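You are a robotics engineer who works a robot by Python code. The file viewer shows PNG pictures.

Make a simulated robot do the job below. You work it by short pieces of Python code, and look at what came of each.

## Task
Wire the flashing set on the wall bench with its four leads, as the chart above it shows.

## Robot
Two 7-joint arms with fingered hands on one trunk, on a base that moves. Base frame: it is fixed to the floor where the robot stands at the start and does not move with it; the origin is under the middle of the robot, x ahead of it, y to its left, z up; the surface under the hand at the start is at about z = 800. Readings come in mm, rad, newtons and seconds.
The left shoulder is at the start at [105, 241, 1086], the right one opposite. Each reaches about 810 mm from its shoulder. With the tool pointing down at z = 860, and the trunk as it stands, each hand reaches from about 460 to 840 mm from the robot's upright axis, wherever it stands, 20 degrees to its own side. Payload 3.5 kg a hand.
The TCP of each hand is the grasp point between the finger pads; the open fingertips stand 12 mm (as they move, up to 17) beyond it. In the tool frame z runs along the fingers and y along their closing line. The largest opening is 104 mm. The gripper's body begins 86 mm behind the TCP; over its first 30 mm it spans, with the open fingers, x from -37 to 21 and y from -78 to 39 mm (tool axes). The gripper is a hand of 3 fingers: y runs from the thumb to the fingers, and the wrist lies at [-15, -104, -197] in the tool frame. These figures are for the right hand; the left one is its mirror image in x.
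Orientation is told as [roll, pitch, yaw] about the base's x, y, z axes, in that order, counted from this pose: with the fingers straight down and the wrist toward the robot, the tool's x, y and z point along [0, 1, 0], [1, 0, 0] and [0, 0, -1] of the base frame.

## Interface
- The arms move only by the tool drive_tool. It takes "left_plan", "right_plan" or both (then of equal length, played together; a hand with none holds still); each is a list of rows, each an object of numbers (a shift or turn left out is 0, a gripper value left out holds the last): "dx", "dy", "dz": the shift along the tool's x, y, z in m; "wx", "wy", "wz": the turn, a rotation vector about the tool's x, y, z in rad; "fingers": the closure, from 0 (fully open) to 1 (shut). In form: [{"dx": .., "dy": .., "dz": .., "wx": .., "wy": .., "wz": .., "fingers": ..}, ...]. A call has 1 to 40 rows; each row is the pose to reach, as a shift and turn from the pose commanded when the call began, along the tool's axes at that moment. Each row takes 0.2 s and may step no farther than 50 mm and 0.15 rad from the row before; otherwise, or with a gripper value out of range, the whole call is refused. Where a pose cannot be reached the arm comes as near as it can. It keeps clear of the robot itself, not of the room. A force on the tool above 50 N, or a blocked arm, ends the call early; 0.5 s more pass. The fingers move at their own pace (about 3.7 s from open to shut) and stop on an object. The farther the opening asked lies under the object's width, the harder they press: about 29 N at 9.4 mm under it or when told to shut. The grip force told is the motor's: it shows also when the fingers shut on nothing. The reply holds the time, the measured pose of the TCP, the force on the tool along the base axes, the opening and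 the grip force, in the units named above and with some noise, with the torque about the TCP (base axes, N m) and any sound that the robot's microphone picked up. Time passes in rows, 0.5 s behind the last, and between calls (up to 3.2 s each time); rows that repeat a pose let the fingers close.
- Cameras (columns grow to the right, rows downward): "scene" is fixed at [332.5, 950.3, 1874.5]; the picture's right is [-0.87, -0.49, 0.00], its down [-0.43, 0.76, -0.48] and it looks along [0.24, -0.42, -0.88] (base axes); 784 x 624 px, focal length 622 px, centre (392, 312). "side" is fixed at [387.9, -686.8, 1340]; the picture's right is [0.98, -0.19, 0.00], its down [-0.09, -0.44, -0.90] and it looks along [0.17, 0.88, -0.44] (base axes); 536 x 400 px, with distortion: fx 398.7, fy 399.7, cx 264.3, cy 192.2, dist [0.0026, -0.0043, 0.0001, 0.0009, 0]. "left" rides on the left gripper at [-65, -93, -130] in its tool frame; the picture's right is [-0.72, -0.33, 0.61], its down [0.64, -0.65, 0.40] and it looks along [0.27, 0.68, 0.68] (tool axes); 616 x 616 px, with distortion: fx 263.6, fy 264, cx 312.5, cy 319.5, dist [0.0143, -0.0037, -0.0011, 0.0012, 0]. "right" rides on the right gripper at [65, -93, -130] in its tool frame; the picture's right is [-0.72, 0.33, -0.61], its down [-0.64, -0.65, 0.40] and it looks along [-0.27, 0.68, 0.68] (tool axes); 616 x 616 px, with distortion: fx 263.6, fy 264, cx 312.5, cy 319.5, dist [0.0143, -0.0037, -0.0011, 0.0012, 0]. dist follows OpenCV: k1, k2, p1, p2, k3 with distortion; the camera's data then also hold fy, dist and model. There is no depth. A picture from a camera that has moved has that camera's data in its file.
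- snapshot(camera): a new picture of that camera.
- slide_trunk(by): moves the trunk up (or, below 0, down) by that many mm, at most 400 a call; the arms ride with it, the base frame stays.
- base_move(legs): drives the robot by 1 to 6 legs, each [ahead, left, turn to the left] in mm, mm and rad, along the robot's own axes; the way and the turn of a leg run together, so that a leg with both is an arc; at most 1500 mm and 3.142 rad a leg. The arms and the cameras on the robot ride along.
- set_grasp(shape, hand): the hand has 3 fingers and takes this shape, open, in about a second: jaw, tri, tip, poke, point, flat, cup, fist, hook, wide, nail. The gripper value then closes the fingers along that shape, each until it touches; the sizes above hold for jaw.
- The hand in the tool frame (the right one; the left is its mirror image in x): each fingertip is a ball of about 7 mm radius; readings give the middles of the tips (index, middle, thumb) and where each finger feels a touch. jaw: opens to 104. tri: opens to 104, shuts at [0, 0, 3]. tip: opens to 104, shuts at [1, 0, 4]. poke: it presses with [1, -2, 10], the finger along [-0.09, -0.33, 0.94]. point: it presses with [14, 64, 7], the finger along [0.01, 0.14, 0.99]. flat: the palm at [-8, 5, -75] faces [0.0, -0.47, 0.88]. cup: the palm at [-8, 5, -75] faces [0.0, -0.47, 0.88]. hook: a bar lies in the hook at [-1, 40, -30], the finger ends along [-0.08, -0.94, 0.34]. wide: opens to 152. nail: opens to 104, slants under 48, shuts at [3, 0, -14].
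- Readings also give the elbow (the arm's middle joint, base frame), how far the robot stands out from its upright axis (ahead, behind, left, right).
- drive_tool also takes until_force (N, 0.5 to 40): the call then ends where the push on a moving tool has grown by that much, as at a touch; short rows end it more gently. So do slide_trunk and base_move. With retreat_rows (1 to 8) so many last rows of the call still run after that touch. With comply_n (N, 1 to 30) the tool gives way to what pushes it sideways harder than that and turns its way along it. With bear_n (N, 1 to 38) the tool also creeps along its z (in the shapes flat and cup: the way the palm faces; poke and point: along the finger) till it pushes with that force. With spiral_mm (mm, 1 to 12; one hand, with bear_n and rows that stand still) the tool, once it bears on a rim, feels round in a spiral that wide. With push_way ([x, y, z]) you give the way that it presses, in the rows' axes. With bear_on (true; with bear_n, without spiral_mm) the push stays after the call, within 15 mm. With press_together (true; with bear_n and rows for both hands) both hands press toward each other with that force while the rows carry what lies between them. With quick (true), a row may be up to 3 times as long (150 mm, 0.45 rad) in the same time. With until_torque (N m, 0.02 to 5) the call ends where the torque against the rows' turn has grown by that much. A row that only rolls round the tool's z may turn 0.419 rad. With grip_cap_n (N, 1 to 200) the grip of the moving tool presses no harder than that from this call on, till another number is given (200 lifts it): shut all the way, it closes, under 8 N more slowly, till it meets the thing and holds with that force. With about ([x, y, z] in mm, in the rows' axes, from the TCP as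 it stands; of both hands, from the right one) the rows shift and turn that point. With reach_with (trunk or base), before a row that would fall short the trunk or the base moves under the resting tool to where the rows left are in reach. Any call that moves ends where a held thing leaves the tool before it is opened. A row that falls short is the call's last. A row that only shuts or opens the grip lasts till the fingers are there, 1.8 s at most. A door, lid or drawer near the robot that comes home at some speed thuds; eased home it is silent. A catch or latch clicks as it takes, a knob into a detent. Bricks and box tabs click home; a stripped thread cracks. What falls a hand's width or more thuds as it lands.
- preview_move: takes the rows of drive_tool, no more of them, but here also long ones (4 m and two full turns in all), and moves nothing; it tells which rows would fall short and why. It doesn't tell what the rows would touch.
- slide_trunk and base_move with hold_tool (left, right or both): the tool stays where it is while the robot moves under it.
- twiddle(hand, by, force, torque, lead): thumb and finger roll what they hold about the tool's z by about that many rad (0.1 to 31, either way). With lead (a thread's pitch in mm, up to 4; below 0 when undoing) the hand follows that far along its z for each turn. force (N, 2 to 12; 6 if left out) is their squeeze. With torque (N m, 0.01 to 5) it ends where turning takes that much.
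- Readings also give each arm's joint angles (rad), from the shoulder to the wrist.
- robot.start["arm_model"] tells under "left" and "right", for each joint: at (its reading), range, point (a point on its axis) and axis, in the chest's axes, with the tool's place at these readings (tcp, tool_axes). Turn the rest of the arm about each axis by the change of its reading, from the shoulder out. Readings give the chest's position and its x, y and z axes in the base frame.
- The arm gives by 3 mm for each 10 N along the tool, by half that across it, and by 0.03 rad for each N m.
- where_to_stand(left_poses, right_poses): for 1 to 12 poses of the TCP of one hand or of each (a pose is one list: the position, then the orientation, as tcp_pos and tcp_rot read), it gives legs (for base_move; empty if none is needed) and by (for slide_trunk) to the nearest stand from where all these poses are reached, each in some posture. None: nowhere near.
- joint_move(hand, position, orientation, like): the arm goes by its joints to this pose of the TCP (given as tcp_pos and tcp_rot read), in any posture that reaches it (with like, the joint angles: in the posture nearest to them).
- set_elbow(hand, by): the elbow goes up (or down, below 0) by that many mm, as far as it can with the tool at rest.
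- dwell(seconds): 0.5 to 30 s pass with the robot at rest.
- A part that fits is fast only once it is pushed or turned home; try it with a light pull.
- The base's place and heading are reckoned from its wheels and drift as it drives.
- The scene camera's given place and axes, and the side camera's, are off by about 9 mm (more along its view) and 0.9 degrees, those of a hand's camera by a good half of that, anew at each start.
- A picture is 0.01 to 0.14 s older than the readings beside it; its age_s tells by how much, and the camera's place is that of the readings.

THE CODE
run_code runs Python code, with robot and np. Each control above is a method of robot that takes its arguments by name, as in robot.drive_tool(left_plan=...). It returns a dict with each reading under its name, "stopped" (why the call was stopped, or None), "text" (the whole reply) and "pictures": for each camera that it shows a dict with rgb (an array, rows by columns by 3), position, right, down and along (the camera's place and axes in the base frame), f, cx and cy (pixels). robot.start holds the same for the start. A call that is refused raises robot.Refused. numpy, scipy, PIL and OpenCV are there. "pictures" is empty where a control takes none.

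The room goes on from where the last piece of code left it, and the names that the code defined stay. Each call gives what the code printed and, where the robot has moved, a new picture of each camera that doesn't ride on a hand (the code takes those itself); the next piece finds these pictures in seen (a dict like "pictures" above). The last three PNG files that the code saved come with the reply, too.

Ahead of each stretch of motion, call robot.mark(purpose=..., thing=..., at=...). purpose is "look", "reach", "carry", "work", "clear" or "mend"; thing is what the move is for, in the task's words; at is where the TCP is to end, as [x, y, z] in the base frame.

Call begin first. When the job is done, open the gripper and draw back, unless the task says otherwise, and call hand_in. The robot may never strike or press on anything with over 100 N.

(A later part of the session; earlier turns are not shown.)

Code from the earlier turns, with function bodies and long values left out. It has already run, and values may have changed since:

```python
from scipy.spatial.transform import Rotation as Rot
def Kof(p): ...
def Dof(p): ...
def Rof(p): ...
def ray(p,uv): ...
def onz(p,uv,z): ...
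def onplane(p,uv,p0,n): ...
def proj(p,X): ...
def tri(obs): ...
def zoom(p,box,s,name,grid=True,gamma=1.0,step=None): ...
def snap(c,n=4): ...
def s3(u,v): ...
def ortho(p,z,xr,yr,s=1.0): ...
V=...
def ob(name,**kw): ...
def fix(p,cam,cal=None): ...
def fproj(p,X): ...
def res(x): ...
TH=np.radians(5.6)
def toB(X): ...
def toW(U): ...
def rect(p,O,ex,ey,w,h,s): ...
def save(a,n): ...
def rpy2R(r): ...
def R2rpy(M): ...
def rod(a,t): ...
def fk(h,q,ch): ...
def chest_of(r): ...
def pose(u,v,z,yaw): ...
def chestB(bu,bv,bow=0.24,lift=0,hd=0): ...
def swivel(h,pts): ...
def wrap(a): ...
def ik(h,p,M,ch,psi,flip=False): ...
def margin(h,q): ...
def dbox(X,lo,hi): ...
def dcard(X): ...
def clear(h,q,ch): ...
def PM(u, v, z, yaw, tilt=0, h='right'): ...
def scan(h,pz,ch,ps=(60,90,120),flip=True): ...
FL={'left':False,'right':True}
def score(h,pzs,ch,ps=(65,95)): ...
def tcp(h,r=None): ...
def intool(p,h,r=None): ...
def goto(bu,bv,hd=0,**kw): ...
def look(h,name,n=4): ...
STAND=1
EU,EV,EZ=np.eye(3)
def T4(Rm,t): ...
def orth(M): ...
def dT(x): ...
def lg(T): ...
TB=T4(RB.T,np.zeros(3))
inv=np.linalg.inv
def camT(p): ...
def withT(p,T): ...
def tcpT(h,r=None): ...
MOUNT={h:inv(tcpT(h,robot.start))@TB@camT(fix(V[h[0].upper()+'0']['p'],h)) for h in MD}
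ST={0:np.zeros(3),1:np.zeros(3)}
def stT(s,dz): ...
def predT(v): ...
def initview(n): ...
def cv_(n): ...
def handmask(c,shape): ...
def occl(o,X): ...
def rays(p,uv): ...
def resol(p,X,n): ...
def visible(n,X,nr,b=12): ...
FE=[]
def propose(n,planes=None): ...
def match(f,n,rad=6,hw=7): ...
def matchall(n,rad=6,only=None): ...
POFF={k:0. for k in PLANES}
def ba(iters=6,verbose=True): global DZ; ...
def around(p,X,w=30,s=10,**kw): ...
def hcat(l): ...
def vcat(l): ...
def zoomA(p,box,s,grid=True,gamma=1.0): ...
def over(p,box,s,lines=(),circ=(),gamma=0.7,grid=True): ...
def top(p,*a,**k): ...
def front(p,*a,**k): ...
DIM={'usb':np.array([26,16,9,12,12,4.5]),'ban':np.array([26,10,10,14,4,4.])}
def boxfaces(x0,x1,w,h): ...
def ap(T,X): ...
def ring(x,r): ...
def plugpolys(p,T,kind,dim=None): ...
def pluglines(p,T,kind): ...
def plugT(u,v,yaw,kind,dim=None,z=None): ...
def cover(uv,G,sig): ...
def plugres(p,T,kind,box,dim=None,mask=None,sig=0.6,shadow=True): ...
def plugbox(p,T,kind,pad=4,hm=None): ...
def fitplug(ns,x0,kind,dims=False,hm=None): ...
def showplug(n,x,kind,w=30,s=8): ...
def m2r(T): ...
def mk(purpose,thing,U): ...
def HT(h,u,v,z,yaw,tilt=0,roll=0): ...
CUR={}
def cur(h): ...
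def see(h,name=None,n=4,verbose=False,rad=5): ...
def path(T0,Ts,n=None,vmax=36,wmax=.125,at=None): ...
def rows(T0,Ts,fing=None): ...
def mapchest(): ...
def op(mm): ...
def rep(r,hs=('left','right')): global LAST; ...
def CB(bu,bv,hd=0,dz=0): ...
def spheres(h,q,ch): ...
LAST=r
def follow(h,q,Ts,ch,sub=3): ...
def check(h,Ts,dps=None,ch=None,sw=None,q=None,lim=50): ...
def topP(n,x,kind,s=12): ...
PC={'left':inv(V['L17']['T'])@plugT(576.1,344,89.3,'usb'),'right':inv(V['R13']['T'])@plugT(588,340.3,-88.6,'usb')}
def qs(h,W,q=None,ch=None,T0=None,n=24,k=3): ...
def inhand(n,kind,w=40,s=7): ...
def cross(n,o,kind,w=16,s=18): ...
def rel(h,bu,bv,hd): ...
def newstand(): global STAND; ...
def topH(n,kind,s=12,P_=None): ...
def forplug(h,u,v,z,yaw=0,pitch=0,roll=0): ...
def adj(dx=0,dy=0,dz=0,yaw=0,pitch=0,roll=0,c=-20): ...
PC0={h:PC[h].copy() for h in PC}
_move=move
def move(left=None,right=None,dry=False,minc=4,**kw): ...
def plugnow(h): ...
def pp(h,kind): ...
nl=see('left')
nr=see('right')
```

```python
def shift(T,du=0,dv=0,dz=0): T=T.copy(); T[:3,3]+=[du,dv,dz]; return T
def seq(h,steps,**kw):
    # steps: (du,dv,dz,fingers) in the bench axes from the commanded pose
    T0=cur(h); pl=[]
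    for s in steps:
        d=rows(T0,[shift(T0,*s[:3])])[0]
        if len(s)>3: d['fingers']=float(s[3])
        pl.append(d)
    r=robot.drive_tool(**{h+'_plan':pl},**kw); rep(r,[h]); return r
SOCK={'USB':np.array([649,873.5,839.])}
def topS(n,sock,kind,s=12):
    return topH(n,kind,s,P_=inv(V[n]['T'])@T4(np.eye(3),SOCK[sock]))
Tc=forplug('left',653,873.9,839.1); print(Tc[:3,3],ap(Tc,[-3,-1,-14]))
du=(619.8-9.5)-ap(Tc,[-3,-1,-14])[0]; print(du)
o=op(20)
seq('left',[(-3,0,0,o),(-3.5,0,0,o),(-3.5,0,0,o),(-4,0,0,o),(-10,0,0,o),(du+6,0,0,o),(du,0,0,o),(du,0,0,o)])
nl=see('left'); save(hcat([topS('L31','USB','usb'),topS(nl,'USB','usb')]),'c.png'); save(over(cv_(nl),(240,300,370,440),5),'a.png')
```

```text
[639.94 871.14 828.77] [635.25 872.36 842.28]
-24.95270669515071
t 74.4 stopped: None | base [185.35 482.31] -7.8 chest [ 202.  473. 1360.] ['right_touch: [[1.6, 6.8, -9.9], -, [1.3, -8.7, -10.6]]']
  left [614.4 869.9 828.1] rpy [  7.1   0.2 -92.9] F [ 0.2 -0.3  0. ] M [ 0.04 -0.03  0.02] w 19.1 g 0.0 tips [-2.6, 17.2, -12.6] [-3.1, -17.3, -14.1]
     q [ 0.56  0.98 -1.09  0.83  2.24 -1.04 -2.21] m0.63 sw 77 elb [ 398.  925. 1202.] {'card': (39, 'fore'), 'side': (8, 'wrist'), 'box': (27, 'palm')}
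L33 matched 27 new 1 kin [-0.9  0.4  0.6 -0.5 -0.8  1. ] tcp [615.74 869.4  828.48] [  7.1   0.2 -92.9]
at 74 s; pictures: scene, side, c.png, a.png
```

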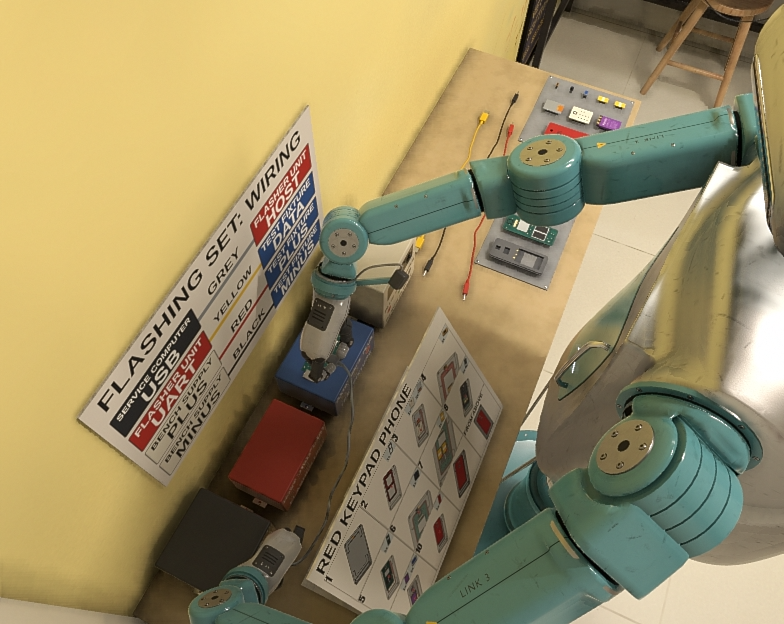

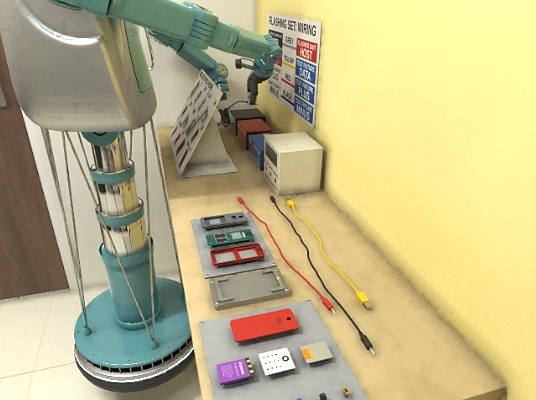

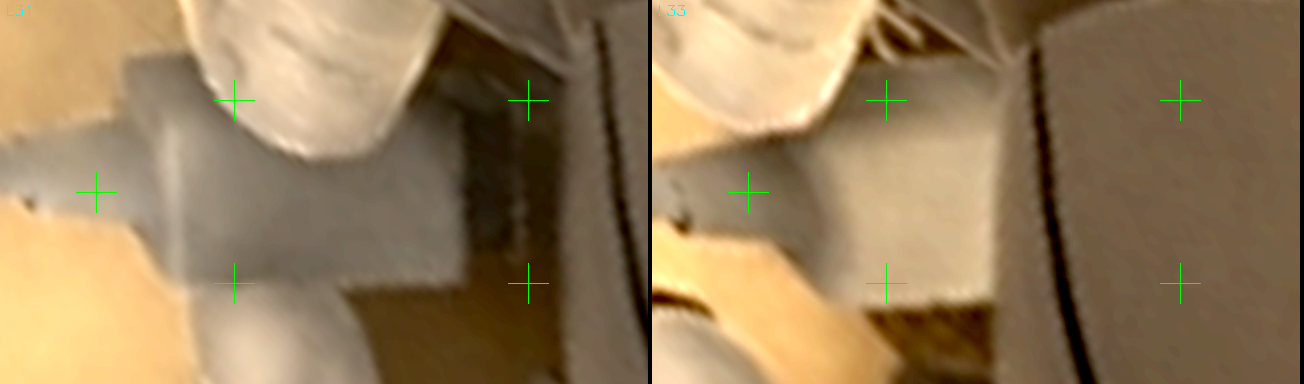

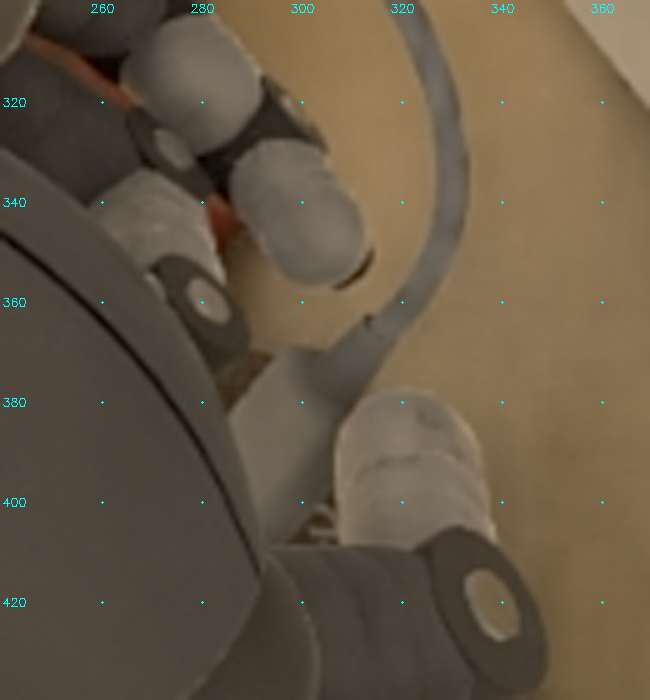

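```python
seq('left',[(0,1,0,1),(0,1,-.5,1),(0,1.2,-1.5,1),(0,1.5,-2,1),(0,2,-2,1),(0,2.6,-2,1)],grip_cap_n=8)
nl=see('left'); a=topS(nl,'USB','usb'); print(ap(cur('left'),[-3,-1,-14]))
save(hcat([a,over(cv_(nl),(260,320,350,420),5)]),'c.png')
```

```text
t 76.1 stopped: None | base [185.35 482.31] -7.8 chest [ 203.  473. 1360.] ['left_touch: [[-3.1, 0.1, -13.1], -, [-2.4, -5.2, -14.1]]', 'right_touch: [[0.7, 7.3, -10.3], -, [1.1, -9.0, -11.0]]']
  left [614.  873.  826.6] rpy [  7.1   0.1 -92.9] F [ 1.6 -0.5 -0.6] M [-0.05  0.01 -0.02] w 0.1 g 8.0 tips [-4.0, 4.8, -13.7] [-2.7, -11.0, -15.2]
     q [ 0.56  0.96 -1.09  0.81  2.24 -1.06 -2.23] m0.62 sw 77 elb [ 400.  923. 1200.] {'card': (40, 'fore'), 'side': (6, 'wrist'), 'box': (26, 'palm')}
L34 matched 26 new 1 kin [-0.6  0.2  0.1  0.  -0.6 -0.5] tcp [614.67 872.87 827.05] [  7.1   0.1 -92.9]
[610.03 874.08 840.58]
at 76 s; pictures: scene, side, c.png
```

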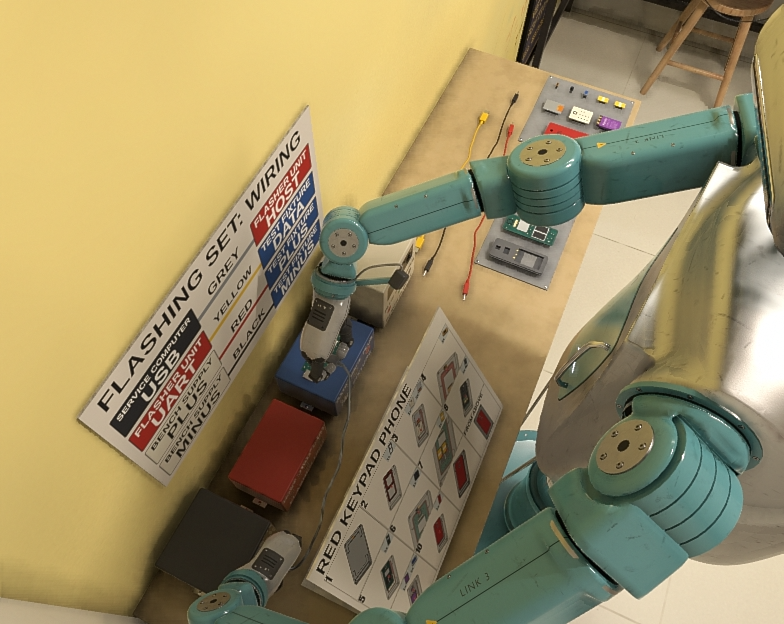

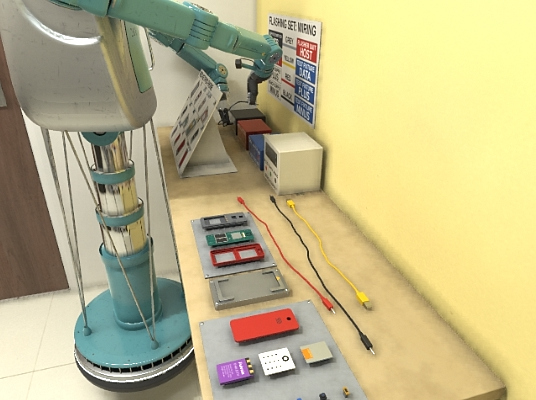

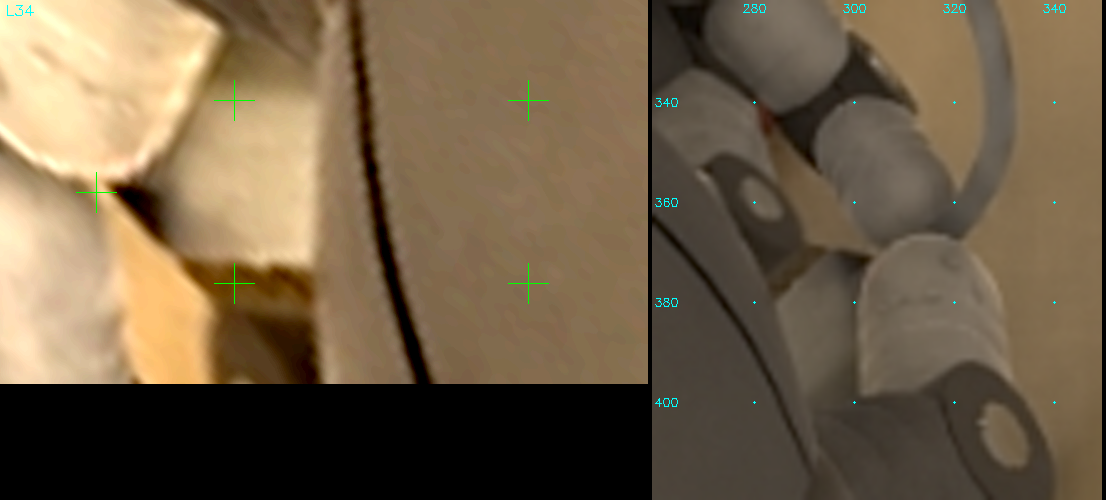

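```python
seq('left',[(0,-1.2,0),(1,-2.3,0)]+[(1+1.3*i,-2.3,0) for i in range(1,15)],until_force=18)
nl=see('left'); a=topS(nl,'USB','usb'); print(ap(cur('left'),[-3,-1,-14]))
save(hcat([a,over(cv_(nl),(260,320,350,420),5)]),'c.png')
```

```text
t 83.5 stopped: stopped in row 16 (left hand): the force on the tool changed by as much as was asked; the commanded pose now lies on the row's line, as far along as the tool got | base [185.55 482.3 ] -7.8 chest [ 202.  473. 1360.] ['left_touch: [[-3.0, 0.8, -11.9], -, [-3.1, -6.2, -13.5]]', 'right_touch: [[0.7, 6.0, -11.0], -, [2.3, -10.0, -11.4]]', 'heard: snap', "stopped in row 16 (left hand): the force on the tool changed by as much as was asked; the commanded pose now lies on the row's line, as far along as the tool got"]
  left [623.3 870.1 825.8] rpy [  7.1   0.1 -92.9] F [-4.4 -1.6  0. ] M [ 0.   -0.08  0.06] w 0.1 g 7.8 tips [-4.0, 4.8, -13.7] [-5.0, -10.8, -14.1]
     q [ 0.59  0.92 -1.07  0.73  2.21 -1.09 -2.24] m0.65 sw 80 elb [ 408.  913. 1195.] {'card': (35, 'fore'), 'side': (9, 'wrist'), 'box': (18, 'palm')}
L35 matched 26 new 0 kin [-0.3  0.1 -0.3 -0.4  0.4  0.3] tcp [623.55 870.34 826.12] [  7.1   0.1 -92.9]
[618.9  871.55 839.65]
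at 84 s; pictures: scene, side, c.png
```

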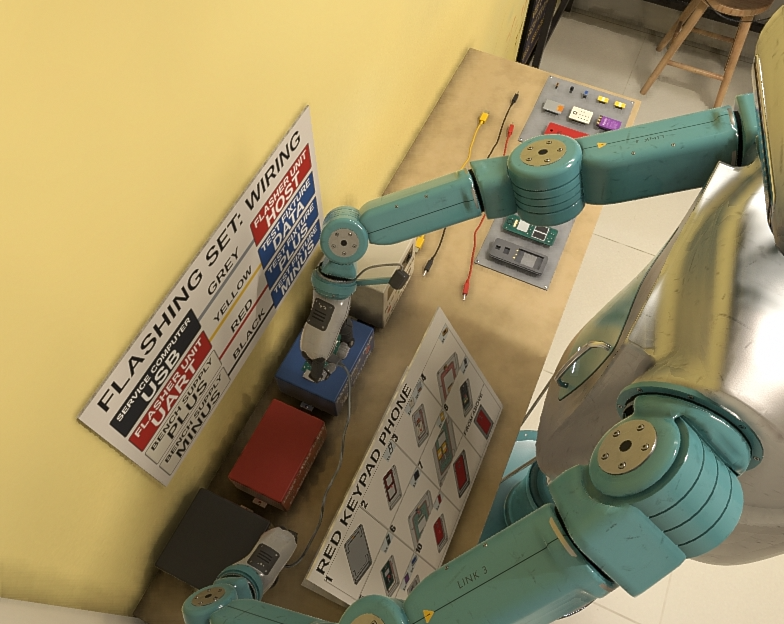

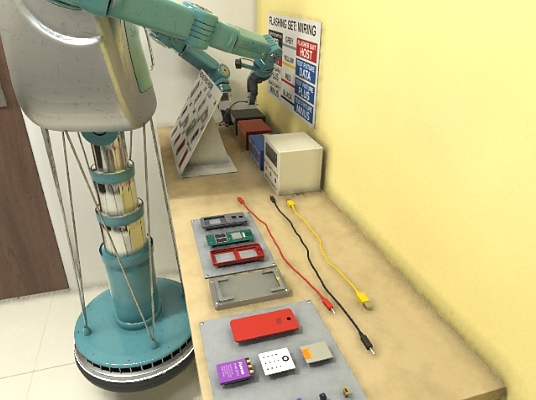

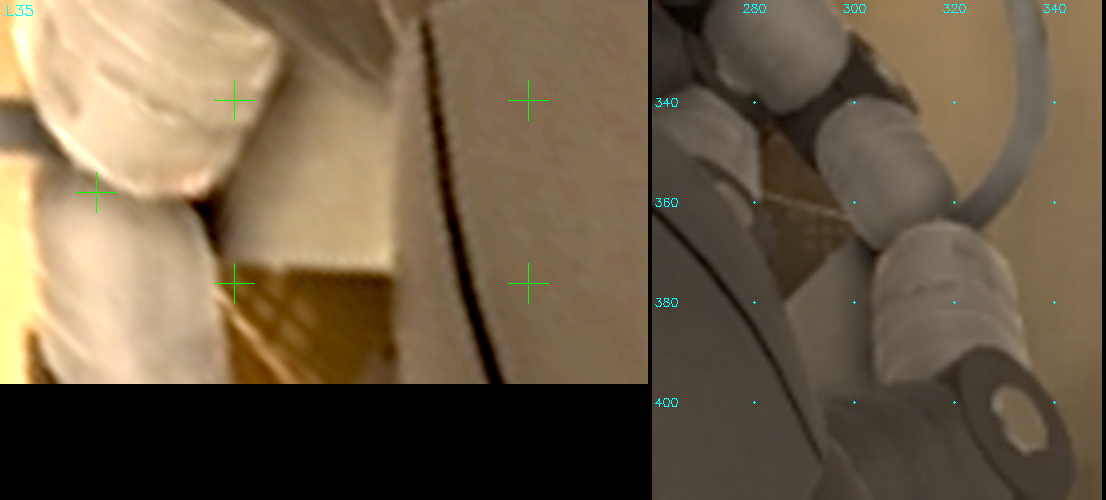

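```python
seq('left',[(-1.5,-.5,0),(-3,-.7,0),(-4.5,-.7,0),(-4.5,-.7,0),(-4.5,-.7,0)])
nl=see('left'); save(hcat([topS('L35','USB','usb'),topS(nl,'USB','usb')]),'c.png')
def ikm(h,T,ch,sw): T=inv(TB)@T; return ik(h,T[:3,3],T[:3,:3],ch,np.radians(sw),FL[h])
def armc(h,q,ch):
    if q is None: return None
    X,r,nm=spheres(h,q,ch); X=toB(X); return int((dcard(X)-r)[:19].min()),int((1031-X[:,1]-r).min()),round(float(margin(h,q).min()),2)
for hd in (20,30,40):
    for bv in (480,520,560):
        ch=CB(190,bv,hd); print(hd,bv,[[armc('right',ikm('right',HT('right',u,774,829,90,7),ch,sw),ch) for u in(618,636)] for sw in(60,85)])
```

```text
t 88.1 stopped: None | base [185.35 482.31] -7.8 chest [ 203.  473. 1360.] ['left_mean force: [1.11, 0.61, 0.11]', 'left_touch: [[-4.4, -0.3, -12.5], -, [-3.2, -5.3, -12.8]]', 'right_mean force: [-0.34, 0.47, -0.6]', 'right_touch: [[0.8, 6.0, -10.6], -, [2.3, -10.1, -11.5]]']
  left [622.8 869.1 827.2] rpy [  7.2   0.1 -92.9] F [1.6 0.6 0.6] M [-0.01  0.   -0.02] w 0.1 g 7.7 tips [-4.0, 4.8, -13.7] [-4.3, -11.4, -14.8]
     q [ 0.58  0.94 -1.07  0.77  2.21 -1.07 -2.23] m0.65 sw 79 elb [ 405.  917. 1197.] {'card': (37, 'fore'), 'side': (9, 'wrist'), 'box': (20, 'palm')}
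L36 matched 26 new 0 kin [ 0.4 -0.2 -0.2 -0.4  0.1 -0.6] tcp [622.33 869.35 826.97] [  7.2   0.1 -92.9]
20 480 [[None, None], [None, None]]
20 520 [[(5, 204, 0.1), None], [(1, 205, 0.15), None]]
20 560 [[(21, 204, 0.24), (31, 204, 0.26)], [(16, 204, 0.39), (23, 204, 0.36)]]
30 480 [[(17, 204, 0.25), None], [(14, 204, 0.3), None]]
30 520 [[(28, 204, 0.28), (41, 204, 0.29)], [(25, 204, 0.51), (36, 204, 0.49)]]
30 560 [[(32, 204, 0.28), (46, 204, 0.3)], [(27, 204, 0.67), (41, 204, 0.66)]]
40 480 [[(33, 204, 0.31), (45, 204, 0.33)], [(28, 204, 0.63), (42, 204, 0.62)]]
40 520 [[(35, 204, 0.31), (52, 204, 0.33)], [(30, 204, 0.75), (44, 204, 0.78)]]
40 560 [[(37, 204, 0.31), (53, 204, 0.33)], [(30, 204, 0.78), (45, 204, 0.81)]]
at 88 s; pictures: scene, side, c.png
```

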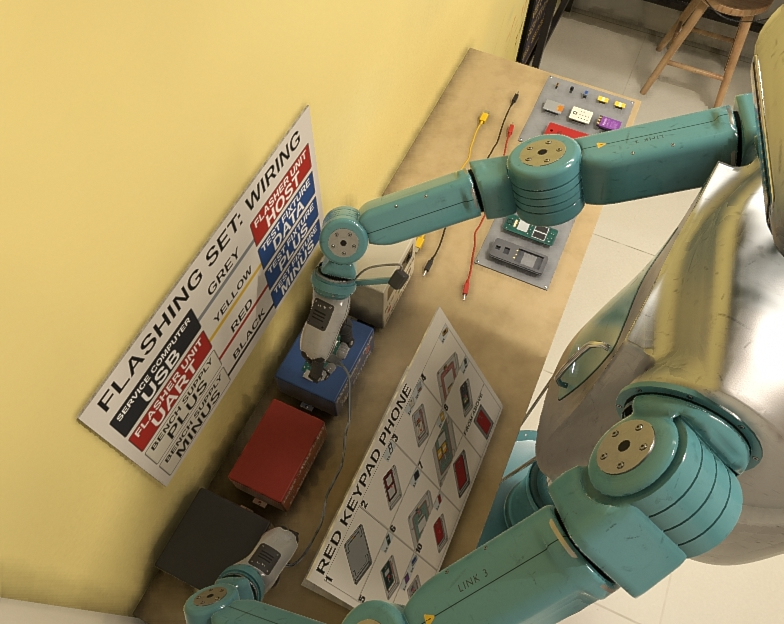

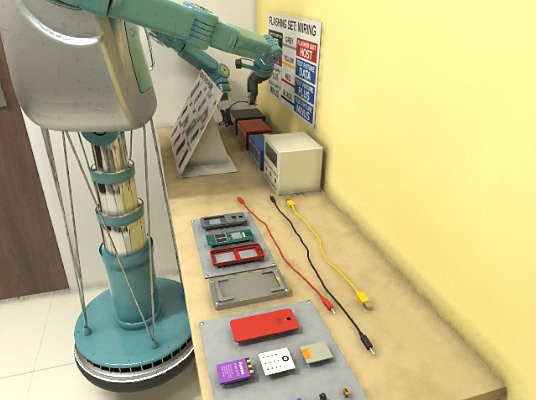

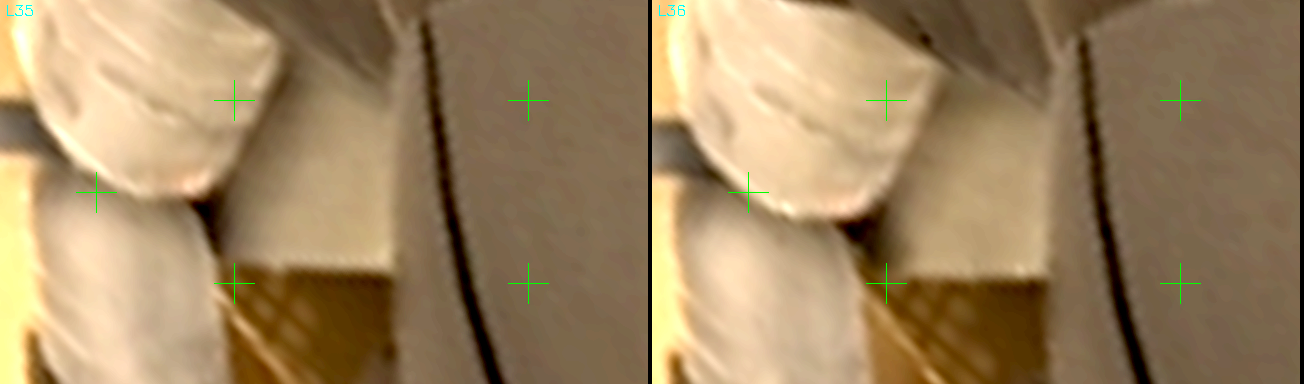

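```python
def basemap():
    b=LAST['robot x, y, heading']; X=ap(stT(ST[STAND],0),toB([b[0],b[1],0])); return np.array([X[0],X[1],np.degrees(b[2]-TH+ST[STAND][2]*.001)])
def gotom(bu,bv,hd,**kw):
    X=ap(inv(stT(ST[STAND],0)),[bu,bv,0]); r=goto(X[0],X[1],hd-np.degrees(ST[STAND][2]*.001),**kw); newstand(); return r
def simhold(h,q,T,b0,b1,n=12):
    w={};mm=9;er=0
    for t in np.linspace(0,1,n+1)[1:]:
        ch=CB(*(np.array(b0)+(np.array(b1)-b0)*t)); q,e=follow(h,q,[T],ch)[0]; mm=min(mm,margin(h,q).min()); er=max(er,e)
        for k,v in clear(h,q,ch).items():
            if v[0]<w.get(k,(60,))[0]: w[k]=v+(round(t,1),)
    print('  hold',h,'margin %.2f err %.1f'%(mm,er),w,q,'sw %.0f'%np.degrees(swivel(h,fk(h,q,ch)[2]))); return q
def armgap(ql,qr,ch):
    A,ra,na=spheres('left',ql,ch);B,rb,nb=spheres('right',qr,ch); d=np.linalg.norm(A[:,None]-B[None],axis=2)-ra[:,None]-rb[None]; i,j=np.unravel_index(d.argmin(),d.shape); return int(d[i,j]),na[i],nb[j]
print(basemap())
Lp=[HT('left',616,866,858,-92,6),HT('left',622,836,897,-88,3),HT('left',675,775,975,-62,0),HT('left',712,745,1070,-25,0),HT('left',712,738,1135,-5,0)]
q=check('left',path(cur('left'),Lp)); b1=[186,520,30]
print(min(armgap(q_,LAST['right_joint angles'],mapchest()) for q_,e in follow('left',LAST['left_joint angles'],path(cur('left'),Lp),mapchest())))
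ql=simhold('left',q,Lp[-1],basemap(),b1); qr=simhold('right',LAST['right_joint angles'],cur('right'),basemap(),b1)
Rp=[HT('right',640,680,925,88,-8),HT('right',613,728,885,90,-6),HT('right',608,755,850,90,4),HT('right',618,773,829,90,8),HT('right',634,773,829,90,8)]
check('right',path(cur('right'),Rp),q=qr,ch=CB(*b1)); print(min(armgap(ql,q_,CB(*b1)) for q_,e in follow('right',qr,path(cur('right'),Rp),CB(*b1))))
```

```text
[185.59 476.37  -8.43]
  check left sw 78 85 97 margin 0.49 err 0.0 {'card': (-5, 'cam', 7), 'side': (9, 'wrist', 0), 'box': (23, 'thumb', 0), 'wall': (26, 'fing', 20)} q_end [ 1.15  1.23 -1.12  2.02  0.95 -1.21  0.89]
(89, 'fing', 'fing')
  hold left margin 0.45 err 0.0 {'wall': (26, 'fing', np.float64(0.1)), 'side': (16, 'elbow', np.float64(0.1))} [ 1.37  0.04 -1.28  1.17  0.95 -1.15  0.49] sw 111
  hold right margin 0.17 err 0.0 {'wall': (56, 'wrist', np.float64(0.8))} [ 1.26  0.92 -1.71  1.74  1.52 -0.57 -0.12] sw 82
  check right sw 82 88 85 margin 0.50 err 0.0 {'card': (9, 'cam', 7), 'box': (11, 'thumb', 10)} q_end [ 1.04  0.1  -1.85  0.81  1.33 -0.3  -0.22]
(89, 'thumb', 'wrist')
at 88 s; pictures: none, as the robot has not moved
```

```python
Lp=[HT('left',616,866,858,-92,6),HT('left',620,842,895,-91,3),HT('left',672,812,945,-86,0),HT('left',705,750,1040,-50,0),HT('left',712,730,1135,-5,0)]
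q=check('left',path(cur('left'),Lp)); ql=simhold('left',q,Lp[-1],basemap(),b1)
seq('left',[(-1.5,0,0),(-3,0,0),(-3,0,0),(-3,0,0)])
```

```text
check left sw 78 88 97 margin 0.48 err 0.0 {'card': (26, 'cam', 7), 'side': (9, 'wrist', 0), 'box': (22, 'thumb', 0), 'wall': (26, 'fing', 24)} q_end [ 1.17  1.21 -1.15  2.03  0.94 -1.22  0.91]
  hold left margin 0.43 err 0.0 {'wall': (26, 'fing', np.float64(0.1)), 'side': (19, 'elbow', np.float64(0.1))} [ 1.38  0.03 -1.3   1.17  0.95 -1.15  0.52] sw 110
t 92.5 stopped: None | base [185.35 482.31] -7.8 chest [ 203.  473. 1360.] ['left_mean force: [4.66, 1.25, 0.16]', 'left_touch: [[-3.7, -0.5, -11.7], -, [-1.8, -5.5, -13.6]]', 'right_mean force: [0.31, 0.13, -0.59]', 'right_touch: [[2.0, 6.9, -11.2], -, [0.8, -8.9, -11.1]]']
  left [619.4 869.5 826.7] rpy [  7.1   0.1 -92.8] F [ 4.7 -0.3  0.4] M [-0.02  0.03 -0.01] w 0.1 g 7.6 tips [-3.6, 3.8, -14.0] [-1.2, -10.7, -15.2]
     q [ 0.57  0.95 -1.07  0.79  2.22 -1.07 -2.22] m0.65 sw 79 elb [ 402.  920. 1198.] {'card': (38, 'fore'), 'side': (8, 'wrist'), 'box': (22, 'palm')}
at 93 s; pictures: scene, side
```

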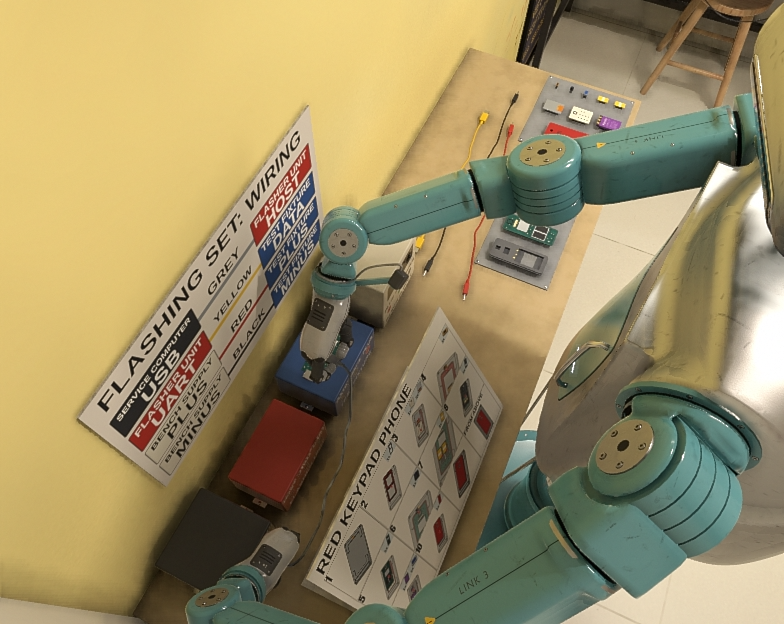

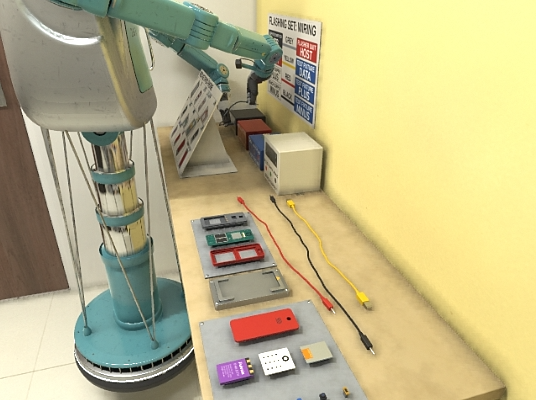

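```python
def leave(h,W,mm=26,pre=3,**kw):
    T0=cur(h); Ts=[T0]*pre+path(T0,W,**kw); r=robot.drive_tool(**{h+'_plan':rows(T0,Ts,op(mm))}); rep(r,[h]); return r
mk('clear','grey lead',[712,730,1135])
leave('left',Lp,pre=2)
ql=simhold('left',LAST['left_joint angles'],cur('left'),basemap(),b1)
mk('carry','grey lead',[630,773,829])
r=gotom(*b1,hold_tool='both')
nl=see('left',rad=9);nr=see('right',rad=9,verbose=True); print(basemap())
save(hcat([over(cv_(nl),(0,0,616,616),1.3,grid=False),over(cv_(nr),(0,0,616,616),1.3,grid=False)]),'a.png')
save(hcat([topH('R13','usb'),topH(nr,'usb')]),'c.png')
```

```text
t 100.1 stopped: None | base [185.35 482.31] -7.8 chest [ 202.  472. 1361.] ['right_touch: [[3.6, 7.2, -10.5], -, [3.5, -8.8, -11.3]]']
  left [ 710.1  730.2 1136.4] rpy [-0.1 -0.2 -5.2] F [ 0.2 -0.   0. ] M [-0.02 -0.02 -0.05] w 26.3 g 0.1 tips [-2.0, 19.8, -14.7] [-2.5, -20.1, -15.0]
     q [ 1.16  1.22 -1.14  2.04  0.94 -1.22  0.91] m0.48 sw 97 elb [ 418.  960. 1316.] {'wall': (28, 'fing'), 'side': (16, 'elbow')}
  hold left margin 0.44 err 0.0 {'wall': (28, 'fing', np.float64(0.1)), 'side': (18, 'elbow', np.float64(0.1))} [ 1.38  0.04 -1.29  1.19  0.95 -1.15  0.52] sw 110
t 106.1 stopped: None | base [186.3  523.72] 29.3 chest [ 201.  524. 1361.] ['right_touch: [[0.5, 6.7, -10.5], -, [1.8, -8.8, -10.8]]']
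  left [ 715.2  716.6 1135.4] rpy [-0.2  0.1 -6.6] F [ 0.3 -0.4 -1.1] M [ 0.02 -0.    0.02] w 26.3 g 0.0 tips [-2.0, 19.8, -14.7] [-2.5, -20.1, -15.0]
     q [ 1.37  0.05 -1.28  1.2   0.94 -1.16  0.52] m0.45 sw 111 elb [ 370.  876. 1297.] {'wall': (22, 'fing')}
  right [654.2 577.8 986.9] rpy [ 8.5  0.1 80. ] F [-0.  -0.3 -0.6] M [-0.03 -0.06  0.02] w 10.4 g 10.4 tips [2.5, 11.8, -13.7] [4.1, -14.9, -14.7]
     q [ 1.26  0.92 -1.71  1.75  1.48 -0.57 -0.09] m0.76 sw 83 elb [ 609.  219. 1286.] {'wall': (57, 'wrist')}
L37 matched 4 new 8 kin [ 0.2  0.1  0.3 -2.3 -3.   3.7] tcp [ 713.66  713.34 1135.2 ] [-0.   0.1 -5.5]
ba 315 {'L31': (21, 0.1), 'R32': (23, 0.14), 'L33': (27, 0.08), 'L34': (26, 0.07), 'L35': (26, 0.1), 'L36': (26, 0.08), 'L37': (7, 0.14), 'R38': (5, 0.25)} step 3.29
 ST {1: array([-3.82, -2.82, -7.26]), 2: array([ -5.36,  -4.42, -11.7 ]), 3: array([ 17.34, -35.56,  29.71])} DZ 0.77 {'sup': -0.2, 'fix': -0.0, 'fl': 0.1, 'pc': 0.9, 'chart': -1.8, 'card': 2.3, 'tab': 0.0, 'pcb': -3.2}
 mount {'left': array([ -67.42,  -90.44, -130.56,   -8.4 ,   -6.81,   -4.55]), 'right': array([  61.98,  -96.39, -126.93,    0.65,    2.76,   10.43])}
 kin {'L35': array([-0.3,  0.1, -0.3, -0.3,  0.4,  0.2]), 'L36': array([ 0.4, -0.1, -0.3, -0.4,  0.1, -0.7]), 'L37': array([ 1. , -2.3,  0.4, -0.6, -1.7,  4.7]), 'R38': array([-0.6, -2.2,  1. ,  2. , -1.1, -2.3])}
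R38 matched 3 new 2 kin [-0.6 -2.2  1.   2.  -1.1 -2.3] tcp [651.   574.73 989.3 ] [ 8.5  0.1 82.5]
[187.99 493.47  31.  ]
at 106 s; pictures: scene, side, a.png, c.png
```

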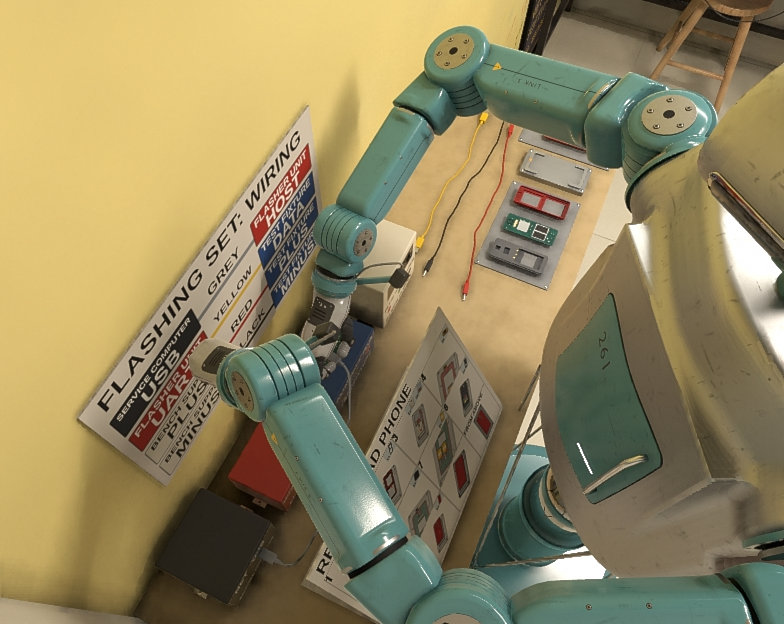

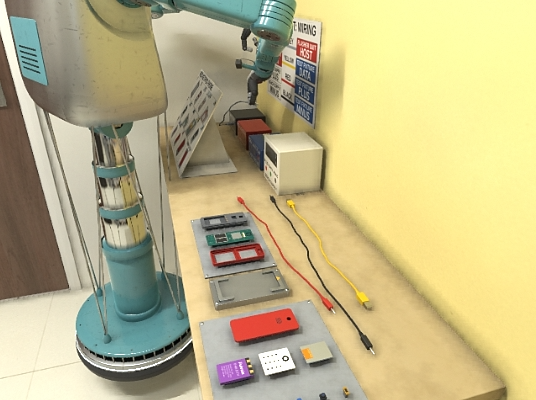

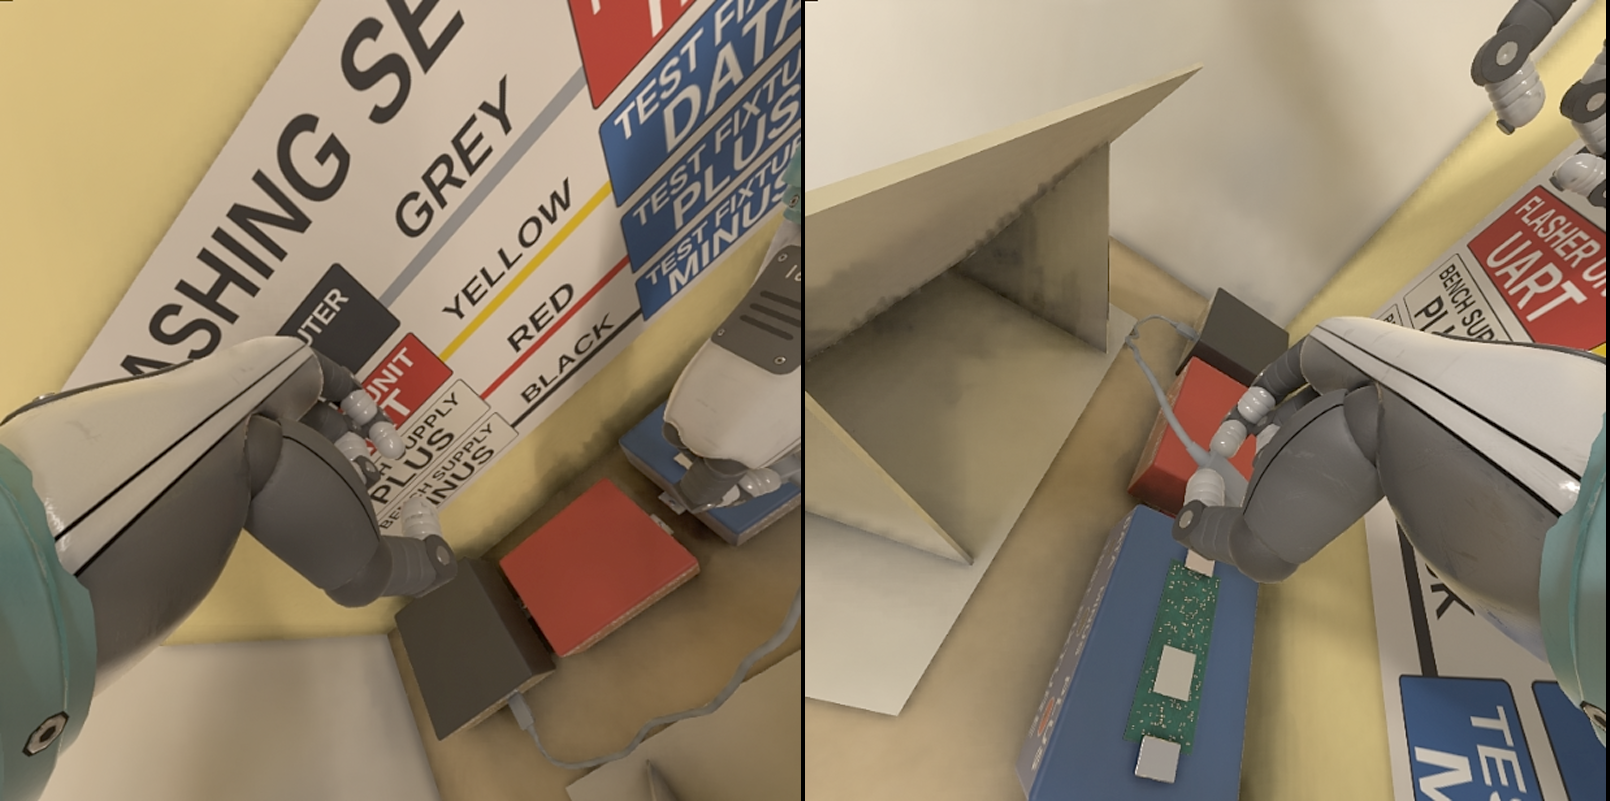

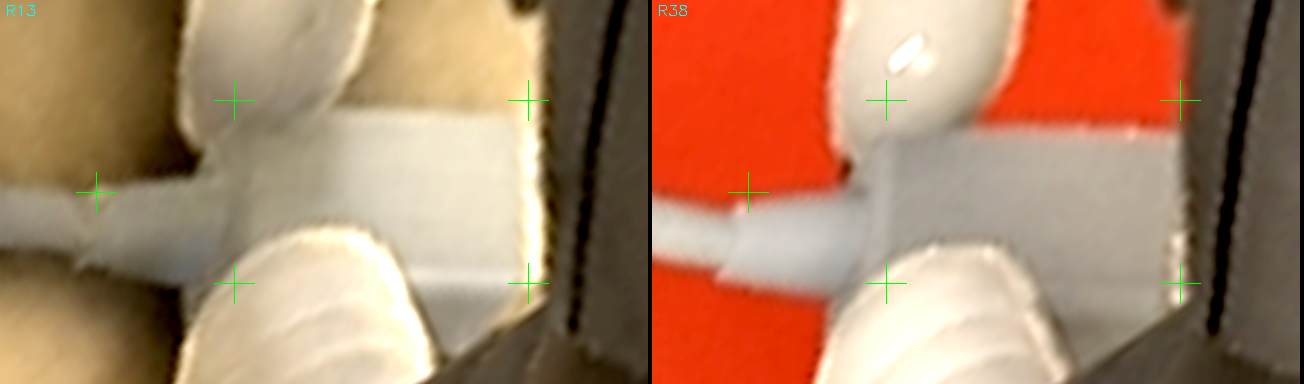

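```python
def dropview(n):
    global FE
    FE[:]=[f for f in FE if f['src']!=n]
    for f in FE: f['obs'].pop(n,None)
    V.pop(n); CUR.clear()
def setstand(h,Tmap):
    A=Tmap@inv(tcpT(h)); th=np.arctan2(A[1,0],A[0,0]); t=Tmap[:3,3]-rod(EZ,th)@tcpT(h)[:3,3]; ST[STAND]=np.array([t[0],t[1],th*1000]); CUR.clear()
dropview('R38');dropview('L37'); ba(4,False)
setstand('right',V['R32']['T']@inv(MOUNT['right']))
nr=see('right',rad=7);nl=see('left',rad=7,verbose=True); print(basemap())
Rp=[HT('right',640,670,930,88,-8),HT('right',612,715,893,90,-8)]
q=check('right',path(cur('right'),Rp)); check('right',path(Rp[-1],[HT('right',606,750,850,90,2),HT('right',618,773,829,90,8),HT('right',636,773,829,90,8)]),q=q)
save(top(cv_(nl),590,670,835,910,z=843,s=8,st=10,gamma=.6),'a.png')
```

```text
R37 matched 22 new 1 kin [-0.2  0.3  0.3 -0.4 -0.4 -0.1] tcp [652.22 588.02 986.26] [ 8.5  0.1 81.5]
ba 315 {'L31': (21, 0.1), 'R32': (24, 0.13), 'L33': (27, 0.09), 'L34': (26, 0.07), 'L35': (26, 0.11), 'L36': (26, 0.09), 'R37': (23, 0.16), 'L38': (47, 0.08)} step 0.37
 ST {1: array([-3.11, -2.87, -6.09]), 2: array([ -4.83,  -3.96, -10.59]), 3: array([ 7.84, -9.59, 13.44])} DZ -1.18 {'sup': -0.1, 'fix': -0.0, 'fl': 0.1, 'pc': 0.9, 'chart': -1.9, 'card': 2.5, 'tab': 0.0, 'pcb': -3.3}
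 mount {'left': array([ -66.72,  -90.8 , -132.86,   -7.81,   -5.99,   -3.88]), 'right': array([  62.07,  -96.79, -129.09,   -0.02,    3.06,   11.41])}
 kin {'L35': array([-0.4,  0.1, -0.3, -0.2,  0.4,  0.3]), 'L36': array([ 0.4, -0.1, -0.2, -0.4,  0.1, -0.6]), 'R37': array([-0.5,  0. ,  0.4, -0.1, -0.8, -1. ]), 'L38': array([-0.2, -0.4, -0. , -0. ,  0.8,  0.7])}
L38 matched 43 new 5 kin [-0.2 -0.4 -0.  -0.   0.8  0.7] tcp [ 710.72  727.71 1135.96] [-0.2  0.1 -5.3]
[187.08 516.59  30.06]
  check right sw 83 87 89 margin 0.81 err 0.0 {'card': (9, 'cam', 5), 'box': (38, 'thumb', 4)} q_end [ 1.1   0.41 -1.71  1.23  1.58 -0.51 -0.32]
  check right sw 87 88 87 margin 0.48 err 0.0 {'card': (8, 'cam', 0), 'box': (9, 'thumb', 3)} q_end [ 1.03  0.08 -1.83  0.79  1.33 -0.31 -0.24]
at 106 s; pictures: a.png
```

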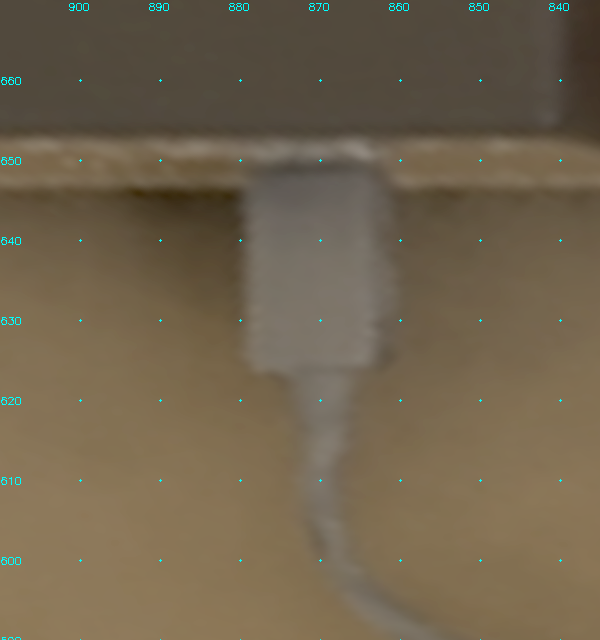

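```python
def stT(s,dz): return T4(rod([0,0,1],s[2]*.001),[s[0],s[1],dz*.06])
ba(4,False); CUR.clear()
Rp=[HT('right',645,670,932,88,-10),HT('right',616,715,888,90,-10)]
r=move(right=Rp,n=11)
nr=see('right',verbose=True);nl=see('left')
save(hcat([over(cv_(nl),(300,300,616,616),2.5,grid=False),over(cv_(nr),(0,0,616,616),1.3,grid=False)]),'a.png')
save(front(cv_(nr),800,640,u=650-POFF['fl'],s=8,gamma=.5,st=10),'b.png')
save(hcat([topH('R13','usb'),topH(nr,'usb')]),'c.png')
```

```text
t 108.8 stopped: None | base [186.3  523.72] 29.3 chest [ 201.  523. 1362.] ['right_touch: [[0.2, 6.5, -9.8], -, [0.4, -8.7, -10.9]]']
  right [614.  714.8 886.4] rpy [10.   0.1 90.2] F [-0.3 -0.1 -0.3] M [ 0.    0.03 -0.02] w 10.3 g 10.1 tips [2.5, 11.8, -13.7] [3.1, -15.7, -14.8]
     q [ 1.07  0.38 -1.66  1.15  1.68 -0.54 -0.46] m0.78 sw 91 elb [ 596.  374. 1209.] {'card': (18, 'cam'), 'box': (32, 'thumb')}
ba 315 {'L31': (21, 0.1), 'R32': (24, 0.13), 'L33': (27, 0.09), 'L34': (26, 0.07), 'L35': (26, 0.11), 'L36': (26, 0.09), 'R37': (23, 0.16), 'L38': (47, 0.08)} step 0.37
 ST {1: array([-3.13, -2.83, -6.13]), 2: array([ -4.86,  -3.98, -10.65]), 3: array([ 7.89, -9.58, 13.4 ])} DZ -0.59 {'sup': -0.1, 'fix': -0.0, 'fl': 0.1, 'pc': 0.9, 'chart': -1.9, 'card': 2.6, 'tab': 0.0, 'pcb': -3.2}
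 mount {'left': array([ -66.83,  -90.79, -131.84,   -7.84,   -6.  ,   -3.89]), 'right': array([  62.06,  -96.79, -128.06,    0.02,    3.04,   11.39])}
 kin {'L36': array([ 0.4, -0.2, -0.2, -0.4,  0.1, -0.6]), 'R37': array([-0.5,  0.1,  0.4, -0.2, -0.7, -1. ]), 'L38': array([-0.2, -0.3, -0.1, -0.1,  0.8,  0.7]), 'R39': array([ 0., -0.,  0., -0.,  0., -0.])}
R39 matched 0 new 1 kin [ 0. -0.  0. -0.  0. -0.] tcp [614.04 714.79 886.39] [10.   0.1 90.2]
L40 matched 47 new 1 kin [-0.5 -0.3 -0.3 -0.2  0.5  0.8] tcp [ 710.6   727.91 1136.93] [-0.2  0.1 -5.3]
at 109 s; pictures: scene, side, a.png, b.png, c.png
```

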